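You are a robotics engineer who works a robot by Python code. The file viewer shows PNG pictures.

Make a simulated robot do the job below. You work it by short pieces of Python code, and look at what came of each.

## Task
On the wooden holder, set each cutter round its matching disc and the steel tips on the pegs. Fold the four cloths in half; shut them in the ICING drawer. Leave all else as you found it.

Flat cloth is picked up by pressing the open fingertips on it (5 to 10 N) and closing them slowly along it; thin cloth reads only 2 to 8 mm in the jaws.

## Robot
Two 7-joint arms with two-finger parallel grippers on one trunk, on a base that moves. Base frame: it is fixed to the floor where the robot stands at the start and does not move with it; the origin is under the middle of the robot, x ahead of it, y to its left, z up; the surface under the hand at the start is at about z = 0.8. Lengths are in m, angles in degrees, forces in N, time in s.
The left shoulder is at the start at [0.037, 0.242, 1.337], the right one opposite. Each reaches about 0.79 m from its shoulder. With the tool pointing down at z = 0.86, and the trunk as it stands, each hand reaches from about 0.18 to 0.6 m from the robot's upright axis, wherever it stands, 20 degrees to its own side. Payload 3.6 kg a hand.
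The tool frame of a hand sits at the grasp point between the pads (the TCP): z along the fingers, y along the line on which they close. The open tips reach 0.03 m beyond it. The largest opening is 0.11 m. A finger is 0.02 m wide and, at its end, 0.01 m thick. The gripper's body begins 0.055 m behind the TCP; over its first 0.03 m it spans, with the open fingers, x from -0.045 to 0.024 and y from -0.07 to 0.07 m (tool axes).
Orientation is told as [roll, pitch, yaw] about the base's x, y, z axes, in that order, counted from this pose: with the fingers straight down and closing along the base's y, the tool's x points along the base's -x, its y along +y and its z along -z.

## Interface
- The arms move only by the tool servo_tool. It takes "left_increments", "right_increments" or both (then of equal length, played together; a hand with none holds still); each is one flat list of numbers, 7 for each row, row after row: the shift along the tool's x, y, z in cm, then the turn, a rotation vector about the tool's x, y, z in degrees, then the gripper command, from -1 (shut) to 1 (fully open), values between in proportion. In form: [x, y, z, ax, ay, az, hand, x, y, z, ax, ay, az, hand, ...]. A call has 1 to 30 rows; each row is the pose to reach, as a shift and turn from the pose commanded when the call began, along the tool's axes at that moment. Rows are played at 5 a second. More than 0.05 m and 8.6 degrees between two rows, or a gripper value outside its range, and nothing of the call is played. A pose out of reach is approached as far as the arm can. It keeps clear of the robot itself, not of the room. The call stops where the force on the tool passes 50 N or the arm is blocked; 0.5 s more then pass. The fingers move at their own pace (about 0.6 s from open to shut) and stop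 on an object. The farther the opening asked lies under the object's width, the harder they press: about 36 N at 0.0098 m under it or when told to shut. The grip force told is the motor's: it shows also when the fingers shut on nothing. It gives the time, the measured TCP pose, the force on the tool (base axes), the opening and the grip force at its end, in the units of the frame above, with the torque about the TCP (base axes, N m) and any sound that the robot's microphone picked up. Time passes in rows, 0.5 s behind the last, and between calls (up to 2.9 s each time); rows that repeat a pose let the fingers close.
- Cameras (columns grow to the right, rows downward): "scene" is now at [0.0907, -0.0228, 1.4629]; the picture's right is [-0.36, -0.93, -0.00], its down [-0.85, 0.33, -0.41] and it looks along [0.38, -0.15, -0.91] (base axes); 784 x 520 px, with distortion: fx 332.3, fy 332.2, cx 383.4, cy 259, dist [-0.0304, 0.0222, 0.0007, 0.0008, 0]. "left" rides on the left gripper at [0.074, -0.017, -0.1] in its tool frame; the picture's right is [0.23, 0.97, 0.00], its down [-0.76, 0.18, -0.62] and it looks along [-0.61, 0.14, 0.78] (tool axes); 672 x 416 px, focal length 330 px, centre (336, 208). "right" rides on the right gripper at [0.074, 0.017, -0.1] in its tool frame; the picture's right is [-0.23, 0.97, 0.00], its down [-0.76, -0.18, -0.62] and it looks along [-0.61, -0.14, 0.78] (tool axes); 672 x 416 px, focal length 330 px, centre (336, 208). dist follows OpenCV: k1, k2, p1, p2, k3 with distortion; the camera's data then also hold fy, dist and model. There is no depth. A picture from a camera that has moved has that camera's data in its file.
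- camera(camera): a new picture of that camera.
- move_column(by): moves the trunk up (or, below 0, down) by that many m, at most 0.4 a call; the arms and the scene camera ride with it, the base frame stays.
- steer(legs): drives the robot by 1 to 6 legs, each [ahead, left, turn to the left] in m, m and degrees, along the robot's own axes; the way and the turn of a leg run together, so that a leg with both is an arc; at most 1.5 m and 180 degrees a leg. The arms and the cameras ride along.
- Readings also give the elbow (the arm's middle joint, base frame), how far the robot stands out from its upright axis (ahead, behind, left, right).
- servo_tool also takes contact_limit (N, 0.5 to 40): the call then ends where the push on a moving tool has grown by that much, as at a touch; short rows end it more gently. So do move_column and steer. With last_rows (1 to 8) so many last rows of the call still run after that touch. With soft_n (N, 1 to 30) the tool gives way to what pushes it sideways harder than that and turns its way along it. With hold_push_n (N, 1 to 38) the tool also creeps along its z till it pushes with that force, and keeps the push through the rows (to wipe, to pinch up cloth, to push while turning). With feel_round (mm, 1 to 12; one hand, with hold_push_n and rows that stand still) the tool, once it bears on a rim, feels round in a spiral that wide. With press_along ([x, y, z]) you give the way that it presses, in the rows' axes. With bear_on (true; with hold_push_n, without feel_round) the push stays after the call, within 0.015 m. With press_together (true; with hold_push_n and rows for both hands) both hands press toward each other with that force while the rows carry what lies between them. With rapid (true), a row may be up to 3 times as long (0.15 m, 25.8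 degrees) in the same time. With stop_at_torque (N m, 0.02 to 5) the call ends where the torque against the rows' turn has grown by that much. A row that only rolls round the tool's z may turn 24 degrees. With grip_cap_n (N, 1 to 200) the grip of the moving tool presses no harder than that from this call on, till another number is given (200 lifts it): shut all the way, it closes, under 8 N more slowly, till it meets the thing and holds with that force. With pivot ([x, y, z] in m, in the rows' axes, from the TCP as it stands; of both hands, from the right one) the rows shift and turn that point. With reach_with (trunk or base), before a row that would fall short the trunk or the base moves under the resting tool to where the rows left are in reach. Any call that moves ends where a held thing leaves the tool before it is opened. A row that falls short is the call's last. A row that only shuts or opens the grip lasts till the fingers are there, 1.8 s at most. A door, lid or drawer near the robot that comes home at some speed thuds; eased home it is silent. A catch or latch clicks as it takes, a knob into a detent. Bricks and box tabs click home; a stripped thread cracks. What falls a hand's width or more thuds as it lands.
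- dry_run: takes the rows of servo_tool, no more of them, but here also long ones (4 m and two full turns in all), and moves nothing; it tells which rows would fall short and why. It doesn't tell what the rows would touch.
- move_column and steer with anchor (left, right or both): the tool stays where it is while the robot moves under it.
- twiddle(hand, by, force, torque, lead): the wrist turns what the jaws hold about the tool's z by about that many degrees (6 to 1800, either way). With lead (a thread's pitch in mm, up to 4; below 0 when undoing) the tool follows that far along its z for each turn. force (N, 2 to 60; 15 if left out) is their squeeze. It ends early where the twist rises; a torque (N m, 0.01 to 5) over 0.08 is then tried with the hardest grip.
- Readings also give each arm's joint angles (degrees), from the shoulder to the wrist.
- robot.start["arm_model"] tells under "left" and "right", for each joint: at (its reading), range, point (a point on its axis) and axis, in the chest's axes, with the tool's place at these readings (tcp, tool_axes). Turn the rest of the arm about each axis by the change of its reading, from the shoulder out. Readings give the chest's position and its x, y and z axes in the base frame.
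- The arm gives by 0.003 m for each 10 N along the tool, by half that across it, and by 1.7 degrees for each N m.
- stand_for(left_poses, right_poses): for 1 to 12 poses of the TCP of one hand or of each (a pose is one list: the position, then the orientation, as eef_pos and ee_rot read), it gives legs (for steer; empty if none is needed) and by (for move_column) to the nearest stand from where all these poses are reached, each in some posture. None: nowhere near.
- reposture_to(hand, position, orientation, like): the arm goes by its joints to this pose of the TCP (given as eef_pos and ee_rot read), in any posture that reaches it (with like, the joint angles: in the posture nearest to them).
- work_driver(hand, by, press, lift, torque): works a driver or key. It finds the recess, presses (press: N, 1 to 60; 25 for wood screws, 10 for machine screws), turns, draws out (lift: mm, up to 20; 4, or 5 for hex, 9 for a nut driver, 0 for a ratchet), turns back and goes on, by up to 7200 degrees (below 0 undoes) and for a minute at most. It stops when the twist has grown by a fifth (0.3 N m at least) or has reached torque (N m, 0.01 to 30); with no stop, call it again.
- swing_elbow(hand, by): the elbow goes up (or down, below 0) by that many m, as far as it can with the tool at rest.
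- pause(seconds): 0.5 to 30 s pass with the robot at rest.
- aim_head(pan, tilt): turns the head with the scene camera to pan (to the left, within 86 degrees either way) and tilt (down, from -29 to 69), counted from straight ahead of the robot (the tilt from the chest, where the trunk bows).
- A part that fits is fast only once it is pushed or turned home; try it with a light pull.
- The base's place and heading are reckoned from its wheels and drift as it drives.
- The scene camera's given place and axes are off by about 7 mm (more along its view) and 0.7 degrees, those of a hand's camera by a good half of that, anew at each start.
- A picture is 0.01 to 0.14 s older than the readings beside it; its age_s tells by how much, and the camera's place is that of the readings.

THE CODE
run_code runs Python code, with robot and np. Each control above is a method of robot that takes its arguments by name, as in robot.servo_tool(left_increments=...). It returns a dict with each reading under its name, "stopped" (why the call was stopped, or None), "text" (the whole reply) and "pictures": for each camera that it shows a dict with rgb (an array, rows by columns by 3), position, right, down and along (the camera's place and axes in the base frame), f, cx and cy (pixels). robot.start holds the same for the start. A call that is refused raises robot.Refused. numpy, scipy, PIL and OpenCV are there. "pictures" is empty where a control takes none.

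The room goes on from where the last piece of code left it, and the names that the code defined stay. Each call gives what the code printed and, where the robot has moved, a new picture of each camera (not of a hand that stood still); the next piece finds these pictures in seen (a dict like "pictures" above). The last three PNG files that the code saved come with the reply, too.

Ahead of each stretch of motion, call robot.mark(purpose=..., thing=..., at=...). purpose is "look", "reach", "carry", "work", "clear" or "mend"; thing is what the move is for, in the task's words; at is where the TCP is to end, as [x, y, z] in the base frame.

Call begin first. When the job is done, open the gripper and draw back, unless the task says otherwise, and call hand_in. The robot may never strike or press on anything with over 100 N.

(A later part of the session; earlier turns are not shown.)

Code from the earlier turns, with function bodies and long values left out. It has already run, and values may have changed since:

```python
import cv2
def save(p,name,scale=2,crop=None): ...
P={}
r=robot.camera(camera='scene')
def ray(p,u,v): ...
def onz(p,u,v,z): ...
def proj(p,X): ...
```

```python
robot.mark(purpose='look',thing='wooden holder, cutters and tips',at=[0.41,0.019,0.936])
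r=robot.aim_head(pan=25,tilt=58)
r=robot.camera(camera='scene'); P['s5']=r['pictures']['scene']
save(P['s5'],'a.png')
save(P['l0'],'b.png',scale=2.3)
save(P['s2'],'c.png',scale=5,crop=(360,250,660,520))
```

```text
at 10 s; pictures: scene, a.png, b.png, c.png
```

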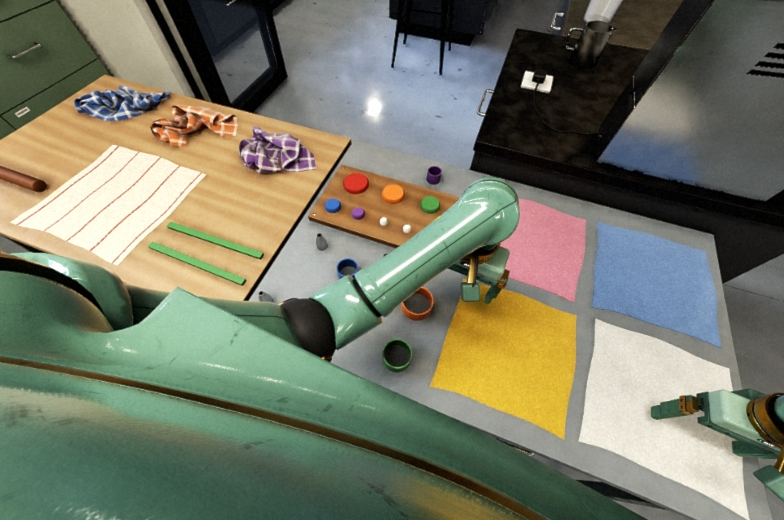

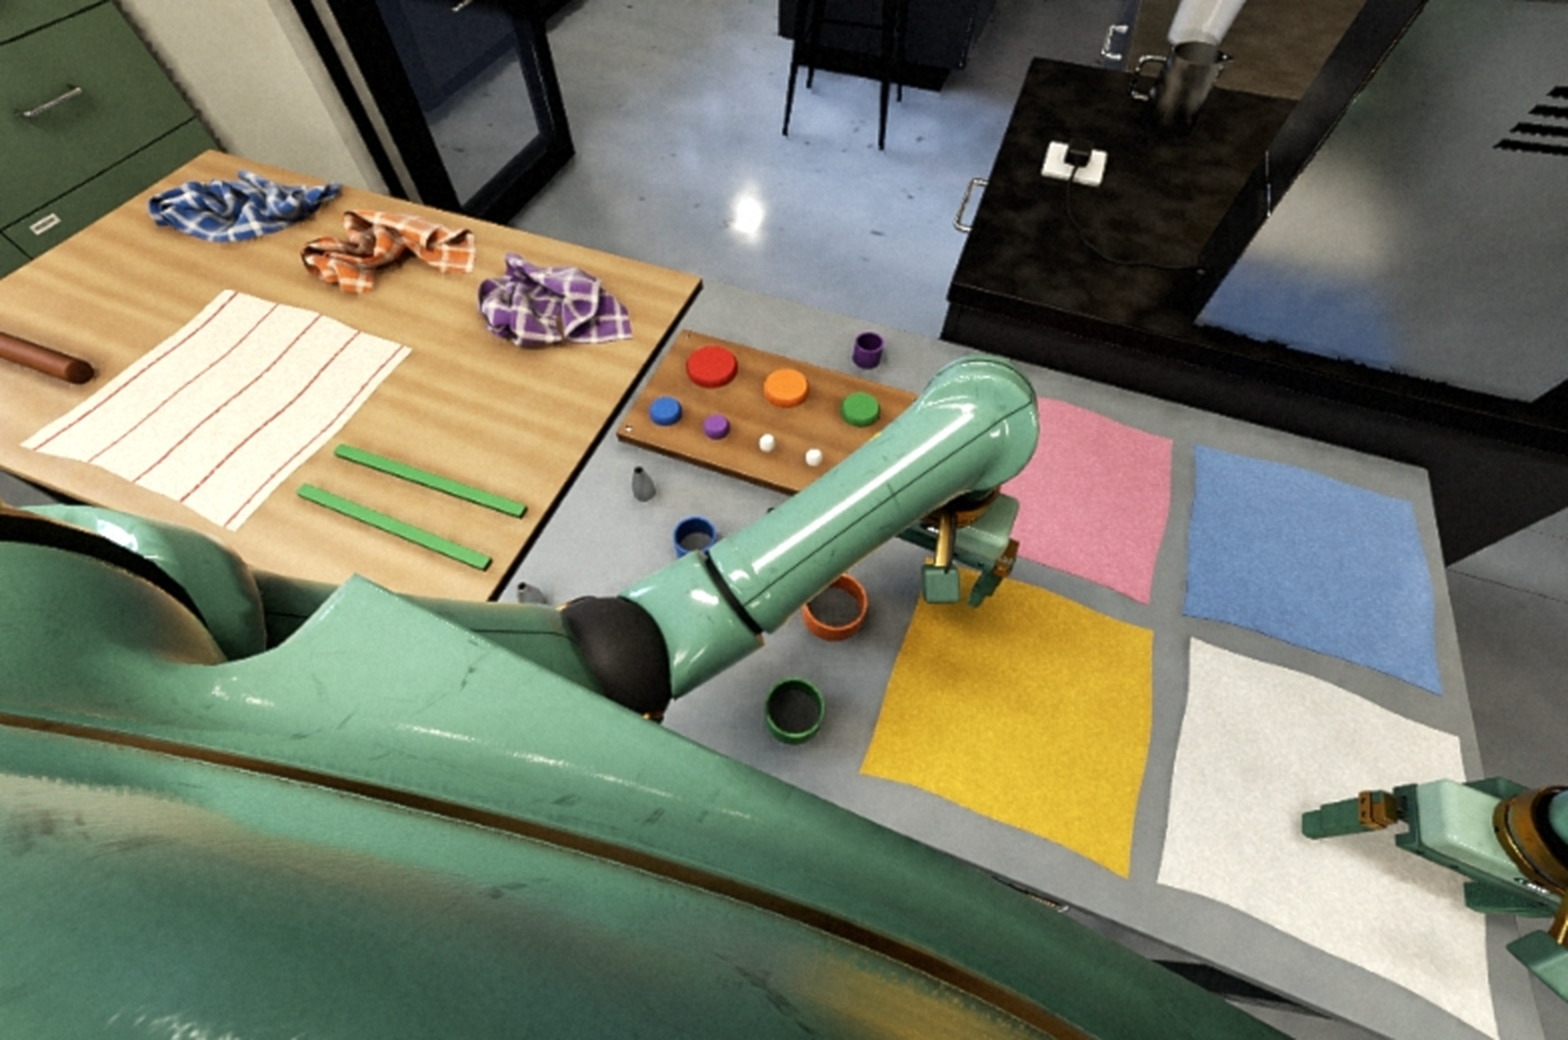

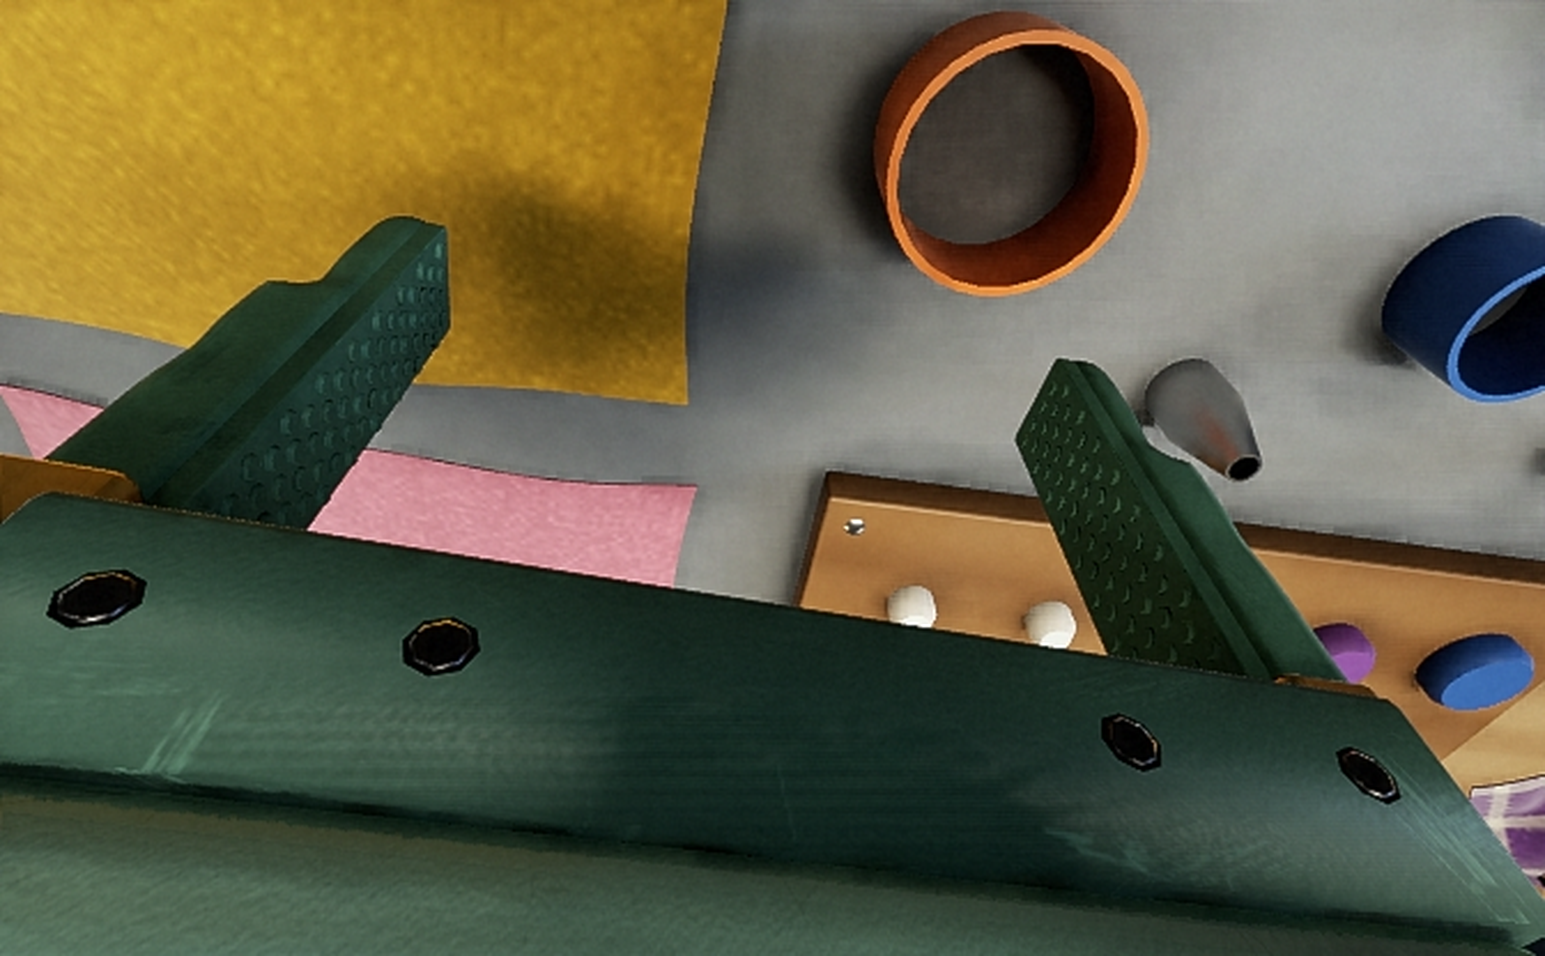

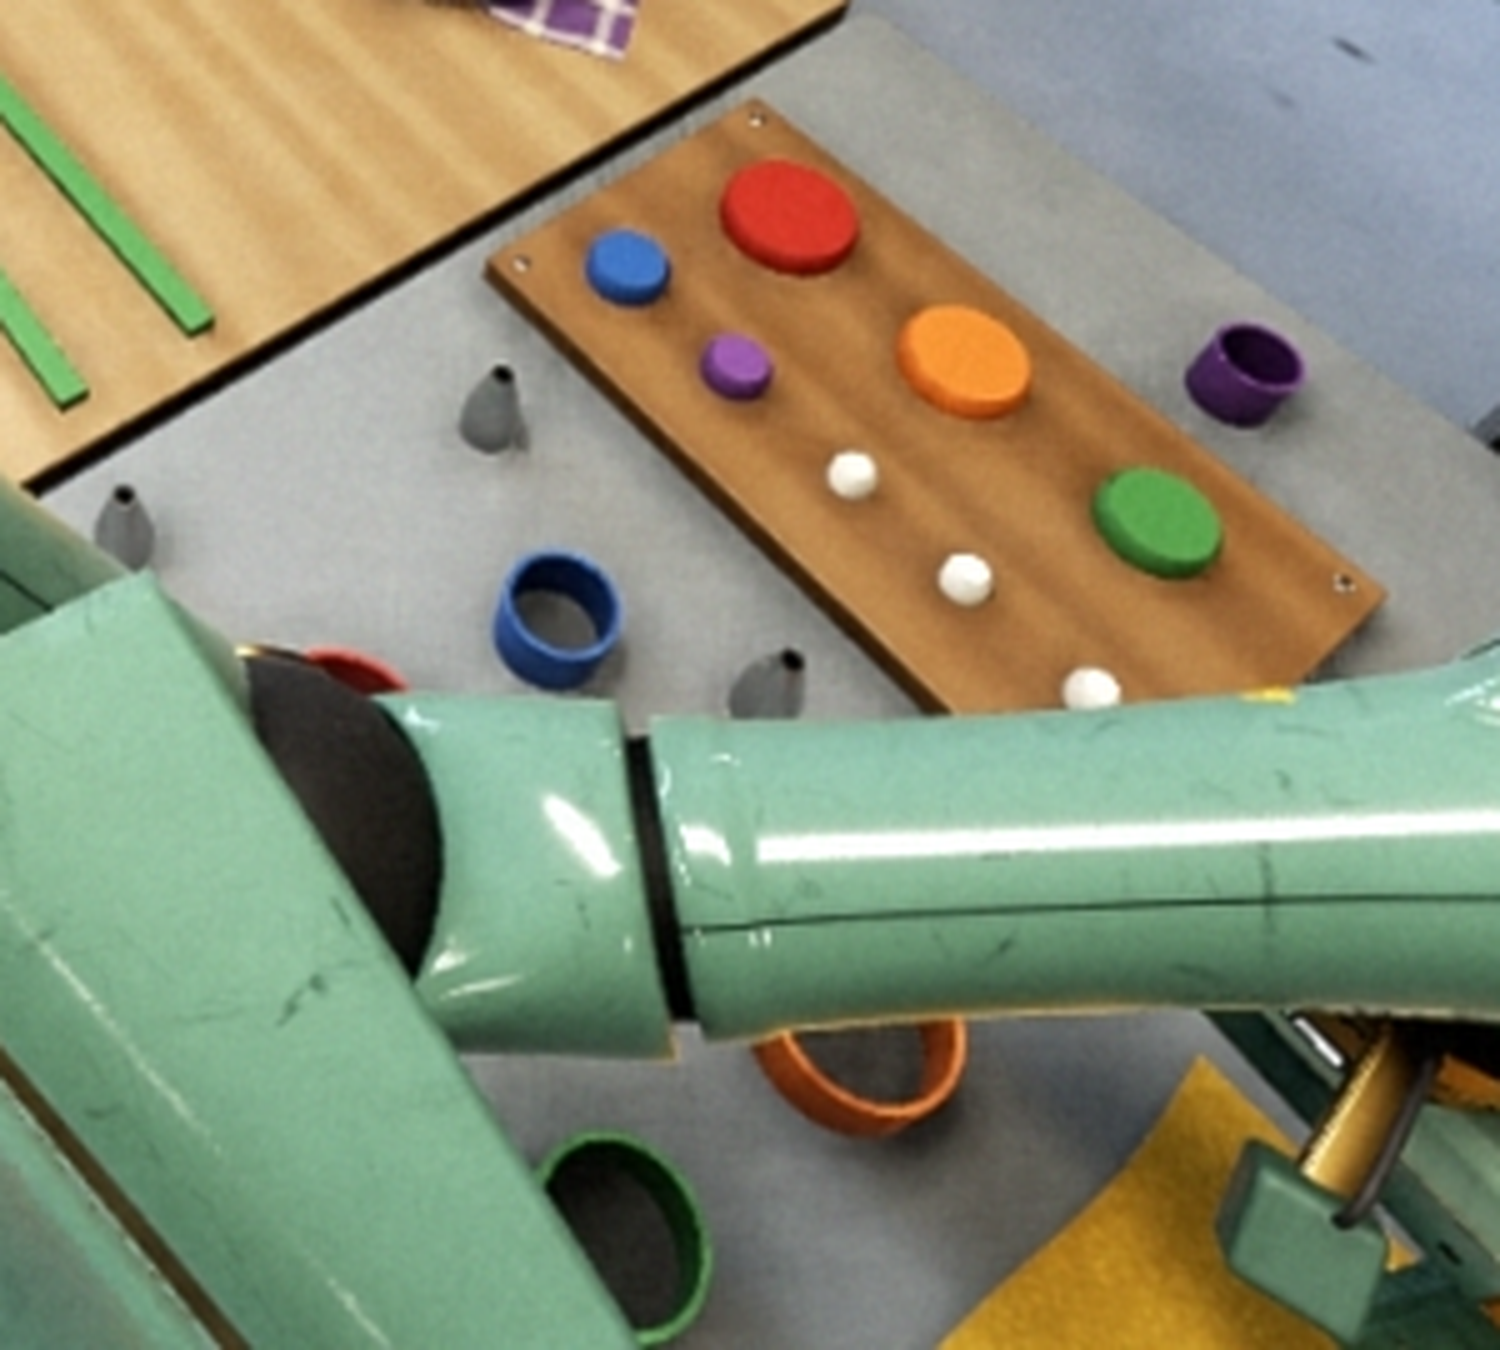

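```python
def tri(obs):
    A=np.zeros((3,3));b=np.zeros(3);R=[]
    for p,u,v in obs:
        o,d=ray(P[p] if isinstance(p,str) else p,u,v); M=np.eye(3)-np.outer(d,d);A+=M;b+=M@o;R.append((o,d))
    X=np.linalg.solve(A,b)
    return X,[round(1000*np.linalg.norm(np.cross(X-o,d)),1) for o,d in R]
print('yellow corner',tri([('l0',299.1,175.7),('s2',600,461)]))
print('tip1 top',tri([('l0',540.4,202.6),('s2',518.6,381.8)]))
print('blue disc',tri([('l0',643,293),('s2',485.8,302.4),('s1',205,434),('s0',128,253),('s5',332.5,204.5)]))
print('peg3',tri([('l0',396.5,265),('s2',578.2,387.5)]))
print('peg2',tri([('l0',457,272),('s2',553,365),('s1',298.5,429.5),('s5',407,228)]))
z=0.8
for n,k,u,v,zz in [('red disc','s2',518,292.5,.825),('orange disc','s2',553,321,.825),('green disc','s2',591.6,353,.825),('blue disc','s2',485.8,302.4,.825),('purple disc','s2',507.5,322.5,.825),
  ('peg1','s2',530.5,344.5,.83),('peg2','s2',553,365,.83),('peg3','s2',578.2,387.5,.83),
  ('purple ring','s2',611,321,.83),('blue ring','s2',472,370,.83),('green ring','s5',397.5,353.5,.83),('orange ring','s5',418,302,.83),('red ring edge','s2',430,381,.83),
  ('tipA','s2',518.6,381.8,.845),('tipB','s2',460.4,324.6,.845),('tipC','s2',384.8,348.8,.845),
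  ('yel nl','s5',430.5,386,z),('yel nr','s5',564.5,438.5,z),('yel fr','s5',576.5,315,z),('yel fl','s2',600,461,z),
  ('wh nl','s5',579,441,z),('wh nr','s5',749,520,z),('wh fr','s5',730,368,z),('wh fl','s5',595,319,z),
  ('bl nl','s5',592,307,z),('bl nr','s5',720.5,346.5,z),('bl fr','s5',706,250.5,z),('bl fl','s5',597.5,223,z),
  ('pk nr','s5',574,301,z),('pk fr','s5',586,220,z),('pk fl','s1',371,357,z),('pk nl','l0',302.6,211.7,z),
  ('table fr','s5',714,234,z),('table near','s5',500,436,z),('table near','s5',660,510,z),('table fl','s2',535,253,z),('wood corner','s2',529,251,z+.0)]:
    print(n,onz(P[k],u,v,zz))
save(P['s5'],'a.png',scale=6,crop=(440,400,680,520))
```

```text
yellow corner (array([0.6012, 0.0068, 0.6378]), [np.float64(0.9), np.float64(0.9)])
tip1 top (array([0.4619, 0.1968, 0.8292]), [np.float64(5.0), np.float64(5.0)])
blue disc (array([0.5623, 0.3923, 0.8161]), [np.float64(11.9), np.float64(2.8), np.float64(2.6), np.float64(10.5), np.float64(3.8)])
peg3 (array([0.5972, 0.1309, 0.7842]), [np.float64(0.1), np.float64(0.1)])
peg2 (array([0.5883, 0.1948, 0.7939]), [np.float64(4.3), np.float64(2.9), np.float64(2.0), np.float64(4.4)])
red disc [0.6469 0.3711 0.825 ]
orange disc [0.6543 0.2654 0.825 ]
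green disc [0.6601 0.1641 0.825 ]
blue disc [0.5528 0.3888 0.825 ]
purple disc [0.5565 0.3173 0.825 ]
peg1 [0.555  0.2463 0.83  ]
peg2 [0.5589 0.1869 0.83  ]
peg3 [0.5635 0.1273 0.83  ]
purple ring [0.7702 0.1942 0.83  ]
blue ring [0.4012 0.2656 0.83  ]
green ring [0.2783 0.0845 0.83  ]
orange ring [0.3966 0.0892 0.83  ]
red ring edge [0.3103 0.2905 0.83  ]
tipA [0.4583 0.1945 0.845 ]
tipB [0.444  0.3603 0.845 ]
tipC [0.2626 0.3938 0.845 ]
yel nl [0.2558 0.0039 0.8   ]
yel nr [ 0.2725 -0.2465  0.8   ]
yel fr [ 0.5269 -0.2323  0.8   ]
yel fl [0.502  0.0195 0.8   ]
wh nl [ 0.2794 -0.2706  0.8   ]
wh nr [ 0.2827 -0.5204  0.8   ]
wh fr [ 0.5391 -0.5221  0.8   ]
wh fl [ 0.5343 -0.2701  0.8   ]
bl nl [ 0.5609 -0.2608  0.8   ]
bl nr [ 0.5803 -0.5092  0.8   ]
bl fr [ 0.8352 -0.4952  0.8   ]
bl fl [ 0.8129 -0.2462  0.8   ]
pk nr [ 0.559  -0.2224  0.8   ]
pk fr [ 0.8105 -0.2178  0.8   ]
pk fl [0.8069 0.0346 0.8   ]
pk nl [0.5316 0.0143 0.8   ]
table fr [ 0.8997 -0.5153  0.8   ]
table near [ 0.2277 -0.1403  0.8   ]
table near [ 0.234  -0.4002  0.8   ]
table fl [0.8268 0.4665 0.8   ]
wood corner [0.8177 0.4818 0.8   ]
at 10 s; pictures: a.png
```

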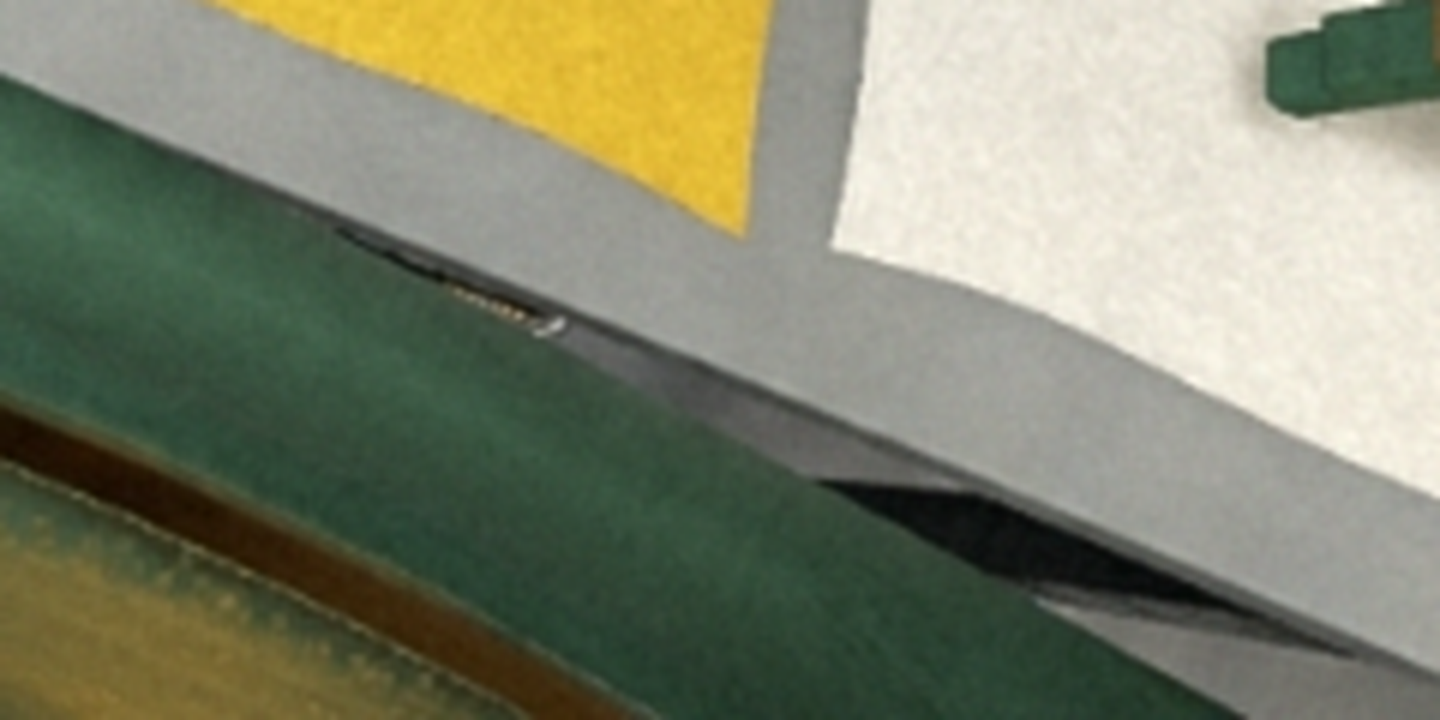

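```python
from scipy.spatial.transform import Rotation as Rot, Slerp
from scipy.optimize import least_squares
R0=np.diag([-1.,1,-1])
def Rof(e): return Rot.from_euler('xyz',e,degrees=True).as_matrix()@R0
def Eof(R): return Rot.from_matrix(R@R0).as_euler('xyz',degrees=True)
S=dict(robot.start)
def upd(r):
    for k,v in r.items():
        if k not in('pictures',): S[k]=v
    return r
def pose(h,st=None):
    st=st or S
    return np.array(st[h+'_eef_pos'],float),Rof(st[h+'_ee_rot'])
for h,k in (('left','l0'),('right','r0')):
    t,R=pose(h); p=P[k]
    print(h,R.T@(p['position']-t),R.T@p['right'],R.T@p['down'],R.T@p['along'])
    pts=[t+R@np.array([x,y,0.03]) for y in(-.055,.055) for x in (.01,-.01)]
    print(proj(p,pts))
print(np.array([[444,226],[450,329],[1059,360],[1016,439]])/2.3)
save(P['l0'],'a.png',scale=8,crop=(130,80,230,180))
save(P['l0'],'b.png',scale=8,crop=(420,135,520,235))
for poses in ([[0.77,0.194,0.845,0,0,0]],[[0.65,0.37,0.86,0,0,0],[0.26,0.39,0.84,0,0,0],[0.28,0.085,0.84,0,0,0],[0.77,0.194,0.845,0,0,0]],[[0.65,0.37,0.86,0,0,0],[0.26,0.39,0.84,0,0,0],[0.28,0.085,0.84,0,0,0],[0.66,0.16,0.86,0,0,0]]):
    r=robot.stand_for(left_poses=poses); print(r['text'])
```

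```text
left [ 0.072  -0.0176 -0.1004] [ 0.227   0.9739 -0.0008] [-0.7632  0.1773 -0.6213] [-0.6049  0.1417  0.7836]
[[211.5852 108.8621]
 [211.6176 151.4717]
 [460.5066 162.1262]
 [441.9612 196.6635]]
right [ 0.0739  0.0171 -0.0997] [-0.2277  0.9738  0.0003] [-0.7627 -0.1782 -0.6217] [-0.6052 -0.1419  0.7834]
[[213.859  166.2895]
 [232.2044 200.3922]
 [462.1075 113.4439]
 [461.962  155.5174]]
[[193.0435  98.2609]
 [195.6522 143.0435]
 [460.4348 156.5217]
 [441.7391 190.8696]]
legs: [[0.075, 0.0, 0.0], [0.0, 0.0, -60.0]]
by: -0.2
legs: [[0.075, 0.075, 0.0], [0.0, 0.0, -60.0]]
by: 0.0
legs: [[0.075, 0.075, 0.0], [0.0, 0.0, -60.0]]
by: 0.0
at 10 s; pictures: scene, a.png, b.png
```

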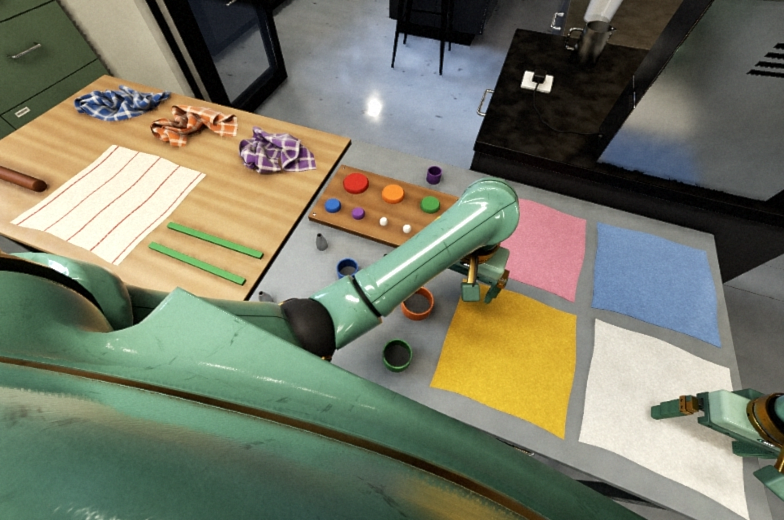

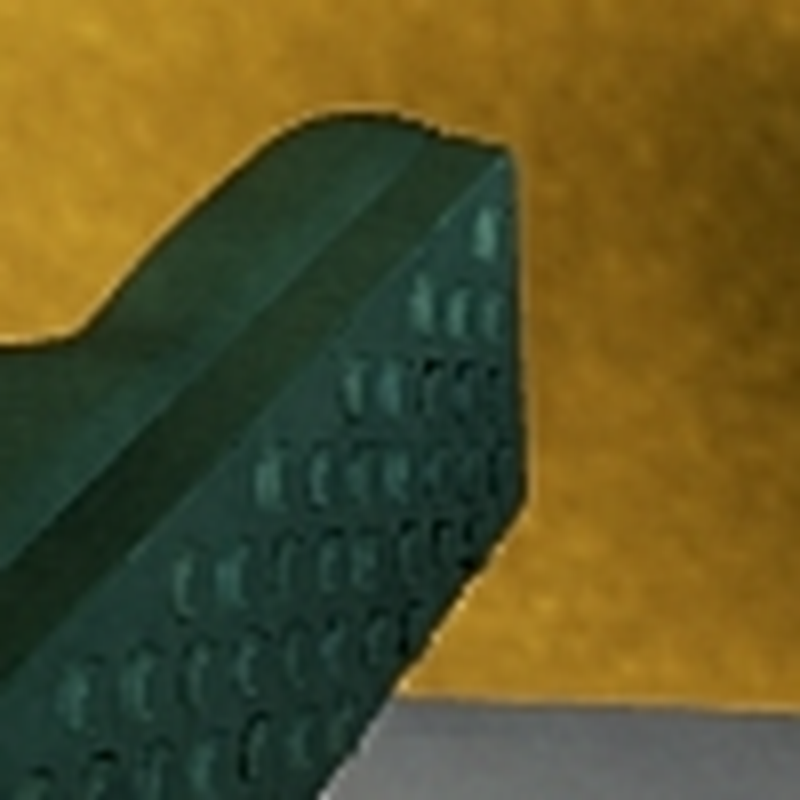

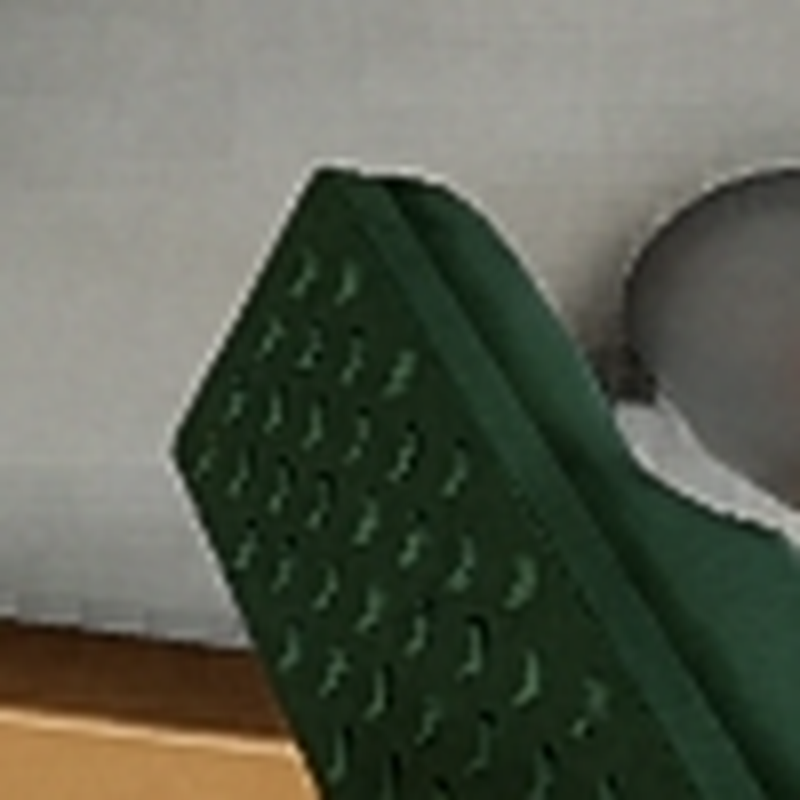

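```python
def row(h,p,R,g,st=None):
    t,Rc=pose(h,st)
    return list(100*Rc.T@(np.array(p)-t))+list(Rot.from_matrix(Rc.T@R).as_rotvec(degrees=True))+[g]
def dry(h,poses):
    rows=[]
    for p,e in poses: rows+=row(h,p,Rof(e) if len(np.shape(e))==1 else e,1.0)
    r=robot.dry_run(**{h+'_increments':[float(x) for x in rows]}); return r
r=robot.camera(camera='left'); upd(r); P['l0b']=r['pictures']['left']; t,R=pose('left'); print(t,R.T@(P['l0b']['position']-t), r.keys())
for p,e in [([0.56,0.13,0.87],[0,0,0]),([0.65,0.37,0.86],[0,0,0]),([0.66,0.16,0.86],[0,0,0]),([0.77,0.194,0.845],[0,0,0]),([0.77,0.194,0.845],[0,-35,0]),([0.66,0.16,0.86],[0,-25,0])]:
    r=dry('left',[(p,e)]); print(p,e,r['text'],'\n')
```

```text
[0.4096 0.019  0.9364] [ 0.072  -0.0176 -0.1004] dict_keys(['stopped', 'text', 'taken', 'pictures'])
[0.56, 0.13, 0.87] [0, 0, 0] every row is in reach 

[0.65, 0.37, 0.86] [0, 0, 0] left hand would fall short: row 1 (row 1: the arm is stretched; short by 0.128 m and 0.0 degrees; the last pose is in reach with the trunk moved by -0.25 m; with reach_with the robot looks for a place from which the rows are in reach) 

[0.66, 0.16, 0.86] [0, 0, 0] left hand would fall short: row 1 (row 1: the arm is stretched; short by 0.112 m and 0.0 degrees; the last pose is in reach with the trunk moved by -0.25 m; with reach_with the robot looks for a place from which the rows are in reach) 

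[0.77, 0.194, 0.845] [0, 0, 0] left hand would fall short: row 1 (row 1: the arm is stretched; short by 0.233 m and 0.0 degrees; the last pose is in reach with the trunk moved by -0.4 m; with reach_with the robot looks for a place from which the rows are in reach) 

[0.77, 0.194, 0.845] [0, -35, 0] left hand would fall short: row 1 (row 1: the arm is stretched; short by 0.162 m and 14.0 degrees; the last pose is in reach with the trunk moved by -0.25 m; with reach_with the robot looks for a place from which the rows are in reach) 

[0.66, 0.16, 0.86] [0, -25, 0] left hand would fall short: row 1 (row 1: the arm is stretched; short by 0.039 m and 3.0 degrees; the last pose is in reach with the trunk moved by -0.15 m; with reach_with the robot looks for a place from which the rows are in reach)
at 10 s; pictures: scene
```

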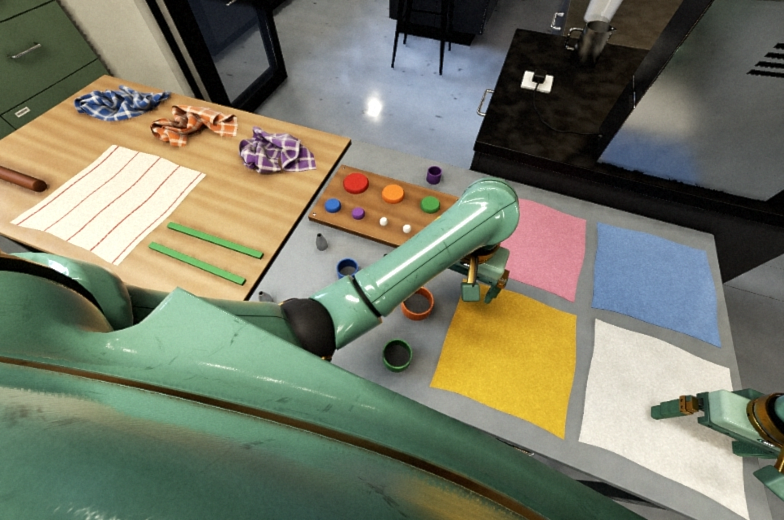

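```python
def sf(l=None,r_=None):
    kw={}
    if l: kw['left_poses']=l
    if r_: kw['right_poses']=r_
    r=robot.stand_for(**kw); return r['text'].replace('\n',' | ')
for x in (0.6,0.65,0.7,0.75,0.8,0.85,0.9,1.0):
    print(x,'both',sf([[x,0.1,0.84,0,0,0]],[[x,-0.15,0.84,0,0,0]]))
for x in (0.62,0.66,0.72,0.77):
    print(x,'left',sf([[x,0.194,0.845,0,0,0]]))
for pit in (-20,-30,-40):
    print(pit,sf([[0.65,0.37,0.87,0,pit,0],[0.26,0.39,0.84,0,0,0],[0.28,0.085,0.84,0,pit,0],[0.77,0.194,0.845,0,pit,0]]))
```

```text
0.6 both legs: [[0.075, 0.0, 0.0]] | by: -0.2
0.65 both legs: [] | by: -0.4
0.7 both legs: [] | by: -0.4
0.75 both legs: None | by: None
0.8 both legs: None | by: None
0.85 both legs: [[1.05, 0.525, 0.0], [0.0, 0.0, -90.0]] | by: -0.4
0.9 both legs: [[1.05, 0.45, 0.0], [0.0, 0.0, -90.0]] | by: -0.3
1.0 both legs: [[1.05, 0.45, 0.0], [0.0, 0.0, -90.0]] | by: -0.4
0.62 left legs: [[0.075, 0.0, 0.0]] | by: -0.2
0.66 left legs: [[0.075, 0.0, 0.0], [0.0, 0.0, -15.0]] | by: -0.2
0.72 left legs: [[0.075, 0.0, 0.0], [0.0, 0.0, -30.0]] | by: -0.2
0.77 left legs: [[0.075, 0.0, 0.0], [0.0, 0.0, -60.0]] | by: -0.2
-20 legs: [[0.075, -0.075, 0.0], [0.0, 0.0, -60.0]] | by: -0.1
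-30 legs: [[0.075, -0.075, 0.0], [0.0, 0.0, -60.0]] | by: -0.1
-40 legs: [[0.075, -0.15, 0.0], [0.0, 0.0, -30.0]] | by: -0.1
at 10 s; pictures: scene
```

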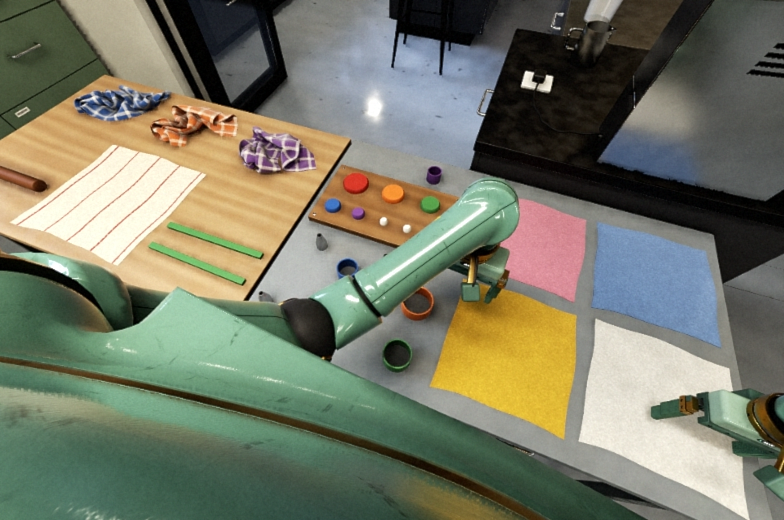

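```python
AM=robot.start['arm_model']
def fk_chest(h,q):
    m=AM[h]; R=np.eye(3); t=np.zeros(3); pts=[]; axs=[]
    for i in range(7):
        p=np.array(m['point'][i]); a=np.array(m['axis'][i]); a=a/np.linalg.norm(a)
        pts.append(R@p+t); axs.append(R@a)
        Ri=Rot.from_rotvec(a*np.radians(q[i]-m['at'][i])).as_matrix()
        t=R@(p-Ri@p)+t; R=R@Ri
    return R@np.array(m['tcp'])+t, R@np.array(m['tool_axes']).T, np.array(pts), np.array(axs)
def chest(st=None):
    st=st or S
    return np.array(st['chest position']),np.array(st['chest axes']).T
def fk(h,q,ch=None):
    c,C=ch or chest(); t,R,pts,axs=fk_chest(h,q)
    return c+C@t,C@R,c+pts@C.T
for h in('left','right'):
    t,R,pts=fk(h,S[h+'_joint angles']); print(t,Eof(R),'\n',pts)
    t,R,pts,ax=fk_chest(h,[0]*7); print('zero',t,R,pts,ax,sep='\n')
```

```text
[0.4094 0.019  0.9368] [-0.1366  0.019  -0.2004] 
 [[0.0365 0.1735 1.3372]
 [0.0365 0.2415 1.3372]
 [0.071  0.226  1.2516]
 [0.1736 0.175  1.0634]
 [0.255  0.1228 1.0649]
 [0.4094 0.0194 1.1268]
 [0.4095 0.0194 1.0718]]
zero
[ 0.0196  0.2417 -0.7899]
[[-1.      0.0001  0.0003]
 [ 0.0001  1.     -0.0001]
 [-0.0003 -0.0002 -1.    ]]
[[ 0.0195  0.174   0.0002]
 [ 0.0195  0.242   0.0002]
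 [ 0.0196  0.242  -0.0935]
 [ 0.0487  0.2419 -0.3118]
 [ 0.0196  0.2419 -0.404 ]
 [ 0.0197  0.2418 -0.5999]
 [ 0.0196  0.2418 -0.6549]]
[[ 0.     -1.      0.0002]
 [ 1.      0.      0.0003]
 [-0.0004  0.0002  1.    ]
 [-0.     -1.      0.0003]
 [-0.0003  0.0003  1.    ]
 [-0.0002 -0.8658  0.5003]
 [-0.0003  0.0001  1.    ]]
[ 0.3656 -0.44    0.8595] [-0.1912 -0.0752  0.4887] 
 [[ 0.0365 -0.1739  1.3373]
 [ 0.0365 -0.2419  1.3372]
 [ 0.0635 -0.3268  1.3086]
 [ 0.1475 -0.5128  1.2253]
 [ 0.2219 -0.5078  1.1638]
 [ 0.3654 -0.4393  1.0495]
 [ 0.3655 -0.4395  0.9945]]
zero
[ 0.0198 -0.2416 -0.7897]
[[-1.      0.0001  0.0004]
 [ 0.      1.     -0.0002]
 [-0.0005 -0.0002 -1.    ]]
[[ 0.0195 -0.1734  0.0003]
 [ 0.0195 -0.2414  0.0003]
 [ 0.0195 -0.2415 -0.0933]
 [ 0.0488 -0.2415 -0.3117]
 [ 0.0197 -0.2415 -0.4039]
 [ 0.0198 -0.2416 -0.5997]
 [ 0.0198 -0.2416 -0.6548]]
[[ 0.     -1.      0.0002]
 [-1.     -0.0001 -0.0004]
 [ 0.0003 -0.0002 -1.    ]
 [-0.0001 -1.      0.0002]
 [ 0.0004 -0.0002 -1.    ]
 [ 0.0002 -0.866  -0.5   ]
 [ 0.0004 -0.0002 -1.    ]]
at 10 s; pictures: none, as the robot has not moved
```

```python
def lean(az,ph,flip=True):
    # fingers lean ph deg from straight down toward azimuth az; flip: camera on the outer (upper) side
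    R=Rot.from_euler('z',az,degrees=True).as_matrix()@Rot.from_euler('y',-ph,degrees=True).as_matrix()
    if flip: R=R@Rot.from_euler('z',180,degrees=True).as_matrix()
    return R@R0
def ik(h,p,R,q0,ch=None,w=1e-3,elb=None):
    rg=np.array(AM[h]['range']); q0=np.clip(np.array(q0,float),rg[:,0]+2.1,rg[:,1]-2.1)
    def f(q):
        t,Rq,pts=fk(h,q,ch)
        e=[(t-p)*100,Rot.from_matrix(Rq@R.T).as_rotvec()*20,(q-q0)*w]
        if elb is not None: e.append([(pts[3][2]-elb)*3])
        return np.concatenate(e)
    s=least_squares(f,q0,bounds=(rg[:,0]+2,rg[:,1]-2))
    t,Rq,pts=fk(h,s.x,ch)
    return s.x,np.linalg.norm(t-p),np.degrees(Rot.from_matrix(Rq@R.T).magnitude()),pts[3]
c0,C0=chest()
ch=(c0+[0.01,0,-0.15],C0)
sh=np.array([0.046,0.242])
items=dict(orange=(0.397,0.089,.845),green=(0.278,0.085,.845),red=(0.28,0.28,.845),blue=(.401,.266,.845),
 d_or=(.654,.265,.88),d_gr=(.66,.164,.88),d_red=(.647,.371,.88),d_bl=(.553,.389,.88),d_pu=(.556,.317,.88),tA=(.458,.195,.845),tB=(.444,.36,.845),tC=(.263,.394,.845),peg=(.56,.19,.89))
for flip in (True,False):
  for n,p in items.items():
    p=np.array(p); az=np.degrees(np.arctan2(p[1]-sh[1],p[0]-sh[0]))
    if n=='red': az=-45
    out=[]
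    for q0 in ([40,60,-80,85,88,-64,-130 if flip else 42],[40,60,-80,85,-88,64,130 if flip else -42]):
        q,e,a,el=ik('left',p,lean(az,25,flip),q0,ch,elb=1.1); out.append((q.round(0),round(e,3),round(a,1),el.round(2)))
    print(flip,n,round(az),*out[0],'|',*out[1])
```

```text
True orange -24 [  75.   35. -106.  121.   62.  -81.  -82.] 0.0 0.0 [0.3 0.4 1.1] | [  80.   34. -112.  121. -162.   77.   58.] 0.0 0.0 [0.31 0.39 1.12]
True green -34 [  76.   33. -119.  140.   52.  -89.  -67.] 0.0 0.0 [0.31 0.39 1.1 ] | [ -31.  -21.  -17.  141.   22. -102.  170.] 0.011 6.4 [-0.09  0.12  0.93]
True red -45 [ -21.   77.  -14.  140.   63.  -60. -154.] 0.0 0.0 [0.04 0.54 1.1 ] | [ 105.   94. -145.  131.   86.  -33.  170.] 0.023 12.6 [0.05 0.55 1.16]
True blue 4 [ 60.  63. -90. 126.  60. -83. -78.] 0.0 0.0 [0.19 0.51 1.1 ] | [  94.   57. -129.  126. -162.   69.   76.] 0.0 0.2 [0.24 0.49 1.17]
True d_or 2 [  73.   31.  -80.   62.   81.  -72. -123.] 0.0 0.0 [0.31 0.38 1.1 ] | [  75.   32.  -83.   62. -137.   71.   18.] 0.0 0.0 [0.31 0.38 1.1 ]
True d_gr -7 [  75.   20.  -83.   57.   81.  -71. -126.] 0.0 0.0 [0.34 0.32 1.1 ] | [  76.   20.  -85.   57. -136.   70.   16.] 0.0 0.0 [0.34 0.32 1.1 ]
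True d_red 12 [  71.   39.  -76.   59.   81.  -72. -125.] 0.0 0.0 [0.29 0.42 1.1 ] | [  73.   40.  -79.   59. -136.   70.   17.] 0.0 0.0 [0.29 0.42 1.1 ]
True d_bl 16 [  63.   57.  -73.   90.   76.  -78. -105.] 0.0 0.0 [0.22 0.49 1.1 ] | [  64.   57.  -75.   90. -147.   77.   32.] 0.0 0.0 [0.22 0.49 1.1 ]
True d_pu 8 [  67.   52.  -78.   93.   76.  -79. -103.] 0.0 0.0 [0.24 0.47 1.1 ] | [  68.   52.  -80.   93. -148.   78.   33.] 0.0 0.0 [0.24 0.47 1.1 ]
True tA -7 [ 70.  48. -96. 114.  64. -78. -86.] 0.0 0.0 [0.26 0.45 1.1 ] | [  72.   48.  -98.  114. -159.   78.   50.] 0.0 0.0 [0.26 0.45 1.1 ]
True tB 17 [ 51.  68. -74. 114.  64. -78. -86.] 0.0 0.0 [0.16 0.52 1.1 ] | [  53.   68.  -76.  114. -159.   77.   50.] 0.0 0.0 [0.16 0.52 1.1 ]
True tC 35 [  56.   91. -102.  142.   45.  -80.  -49.] 0.001 0.0 [0.06 0.55 1.17] | [ -24.  100.  -19.  139. -162.   68.   89.] 0.012 7.4 [0.09 0.55 1.21]
True peg -6 [  72.   39.  -84.   94.   77.  -81. -103.] 0.0 0.0 [0.29 0.42 1.1 ] | [  73.   39.  -85.   94. -148.   80.   32.] 0.0 0.0 [0.29 0.42 1.1 ]
False orange -24 [  75.   35. -105.  121.   62.  -81.   98.] 0.0 0.0 [0.3 0.4 1.1] | [  75.   35. -106.  121.   62.  -80.   98.] 0.0 0.0 [0.3 0.4 1.1]
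False green -34 [  76.   33. -119.  140.   52.  -89.  113.] 0.0 0.0 [0.31 0.39 1.1 ] | [  77.   33. -120.  140.   52.  -89.  113.] 0.0 0.0 [0.31 0.39 1.1 ]
False red -45 [-21.  77. -14. 140.  63. -60.  26.] 0.0 0.0 [0.04 0.54 1.1 ] | [-20.  78. -17. 140.  62. -59.  27.] 0.0 0.0 [0.04 0.55 1.11]
False blue 4 [ 60.  63. -89. 126.  60. -83. 102.] 0.0 0.0 [0.19 0.51 1.1 ] | [  94.   57. -129.  126. -162.   69. -104.] 0.0 0.2 [0.24 0.49 1.17]
False d_or 2 [ 73.  31. -80.  62.  81. -72.  57.] 0.0 0.0 [0.31 0.38 1.1 ] | [  75.   32.  -83.   62. -137.   71. -162.] 0.0 0.0 [0.31 0.38 1.1 ]
False d_gr -7 [ 75.  20. -83.  57.  81. -71.  54.] 0.0 0.0 [0.34 0.32 1.1 ] | [  76.   20.  -85.   57. -136.   70. -164.] 0.0 0.0 [0.34 0.32 1.1 ]
False d_red 12 [ 71.  39. -76.  59.  81. -72.  55.] 0.0 0.0 [0.29 0.42 1.1 ] | [  73.   40.  -79.   59. -136.   70. -163.] 0.0 0.0 [0.29 0.42 1.1 ]
False d_bl 16 [ 63.  57. -72.  90.  76. -78.  75.] 0.0 0.0 [0.22 0.49 1.1 ] | [  65.   58.  -75.   90. -146.   77. -148.] 0.0 0.0 [0.22 0.49 1.1 ]
False d_pu 8 [ 67.  52. -78.  93.  76. -79.  77.] 0.0 0.0 [0.24 0.47 1.1 ] | [  68.   52.  -80.   93. -148.   78. -147.] 0.0 0.0 [0.24 0.47 1.1 ]
False tA -7 [ 70.  48. -96. 114.  64. -78.  94.] 0.0 0.0 [0.26 0.45 1.1 ] | [  72.   48.  -98.  114. -159.   78. -130.] 0.0 0.0 [0.26 0.45 1.1 ]
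False tB 17 [ 51.  68. -74. 114.  64. -78.  94.] 0.0 0.0 [0.16 0.52 1.1 ] | [  53.   68.  -77.  114. -159.   77. -129.] 0.0 0.0 [0.16 0.52 1.1 ]
False tC 35 [  57.   91. -103.  142.   45.  -80.  131.] 0.0 0.0 [0.06 0.55 1.17] | [ -24.  100.  -19.  139. -162.   68.  -91.] 0.012 7.4 [0.09 0.55 1.21]
False peg -6 [ 72.  39. -84.  94.  77. -81.  77.] 0.0 0.0 [0.29 0.42 1.1 ] | [  73.   39.  -85.   94. -148.   80. -148.] 0.0 0.0 [0.29 0.42 1.1 ]
at 10 s; pictures: none, as the robot has not moved
```

```python
pT=np.array([0.39,0.10,1.02]); RT=lean(-10,30)
q,e,a,el=ik('left',pT,RT,[75,35,-106,121,62,-81,-82],None,elb=1.22); print(q.round(1),e,a,el,Eof(RT))
q0=np.array(S['left_joint angles'])
for s in np.linspace(0,1,11):
    t,R,pts=fk('left',q0+(q-q0)*s); print(round(s,1),t,R[:,2].round(2),'elbow',pts[3].round(2),'cam',(t+R@[.074,-.017,-.1]).round(2))
qT=q
```

```text
[ 67.5  36.4 -95.7 125.7  61.6 -98.4 -65.1] 8.838837261668778e-07 0.00038327278321728176 [0.2783 0.4031 1.2206] [ -0.  30. 170.]
0.0 [0.4094 0.019  0.9368] [-0. -0. -1.] elbow [0.17 0.18 1.06] cam [0.34 0.   1.04]
0.1 [0.4329 0.0185 0.9652] [ 0.14  0.   -0.99] elbow [0.19 0.2  1.07] cam [0.34 0.03 1.05]
0.2 [0.4482 0.017  0.9904] [ 0.27 -0.   -0.96] elbow [0.21 0.22 1.08] cam [0.35 0.05 1.07]
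0.3 [0.4562 0.0157 1.0109] [ 0.37 -0.01 -0.93] elbow [0.23 0.24 1.09] cam [0.37 0.07 1.08]
0.4 [0.4579 0.0162 1.0259] [ 0.45 -0.03 -0.89] elbow [0.25 0.27 1.11] cam [0.38 0.09 1.1 ]
0.5 [0.4547 0.0195 1.035 ] [ 0.5  -0.05 -0.86] elbow [0.26 0.29 1.12] cam [0.4  0.1  1.11]
0.6 [0.4475 0.0268 1.0386] [ 0.53 -0.07 -0.84] elbow [0.27 0.31 1.14] cam [0.41 0.11 1.13]
0.7 [0.4371 0.0386 1.0377] [ 0.55 -0.08 -0.83] elbow [0.28 0.34 1.16] cam [0.42 0.11 1.14]
0.8 [0.424  0.0551 1.0333] [ 0.54 -0.09 -0.83] elbow [0.28 0.36 1.18] cam [0.42 0.11 1.14]
0.9 [0.4084 0.0758 1.027 ] [ 0.52 -0.09 -0.85] elbow [0.28 0.38 1.2 ] cam [0.42 0.11 1.15]
1.0 [0.39 0.1  1.02] [ 0.49 -0.09 -0.87] elbow [0.28 0.4  1.22] cam [0.41 0.11 1.14]
at 10 s; pictures: none, as the robot has not moved
```

```python
ST={}
def snap(cam,name):
    r=robot.camera(camera=cam); P[name]=r['pictures'][cam]; ST[name]=dict(S); return P[name]
def brief(r,hs=('left',)):
    upd(r)
    s='t=%.1f stopped=%s'%(r.get('clock',-1),r['stopped'])
    for h in hs:
        s+='\n %s pos %s rot %s F %s T %s gap %s gf %s\n   q %s elbow %s'%(h,r[h+'_eef_pos'],r[h+'_ee_rot'],r[h+'_force'],r[h+'_torque'],r[h+'_finger_gap'],r[h+'_gripper_force'],r[h+'_joint angles'],r[h+'_elbow'])
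    extra=[l for l in r['text'].split('\n') if not l.startswith(('left_','right_','clock','trunk travel','robot x','stands out','chest','head pan'))]
    if extra: s+='\n  '+' | '.join(extra)
    print(s); return r
def L(x): return [float(a) for a in x]
robot.mark(purpose='reach',thing='orange cutter',at=[0.397,0.089,0.84])
r=brief(robot.reposture_to(hand='left',position=L(pT),orientation=L(Eof(RT)),like=L(qT)))
snap('left','l1'); snap('scene','s6')
save(P['l1'],'a.png',2.3); save(P['s6'],'b.png',4,crop=(220,140,560,440))
```

```text
t=12.8 stopped=None
 left pos [0.39, 0.0998, 1.0196] rot [0.2, 30.0, 170.1] F [-0.3, 0.0, 0.2] T [-0.01, -0.04, -0.01] gap 0.11 gf 0.1
   q [67.3, 36.4, -95.7, 125.7, 61.4, -98.2, -65.1] elbow [0.2778, 0.4041, 1.2211]
at 13 s; pictures: scene, left, a.png, b.png
```

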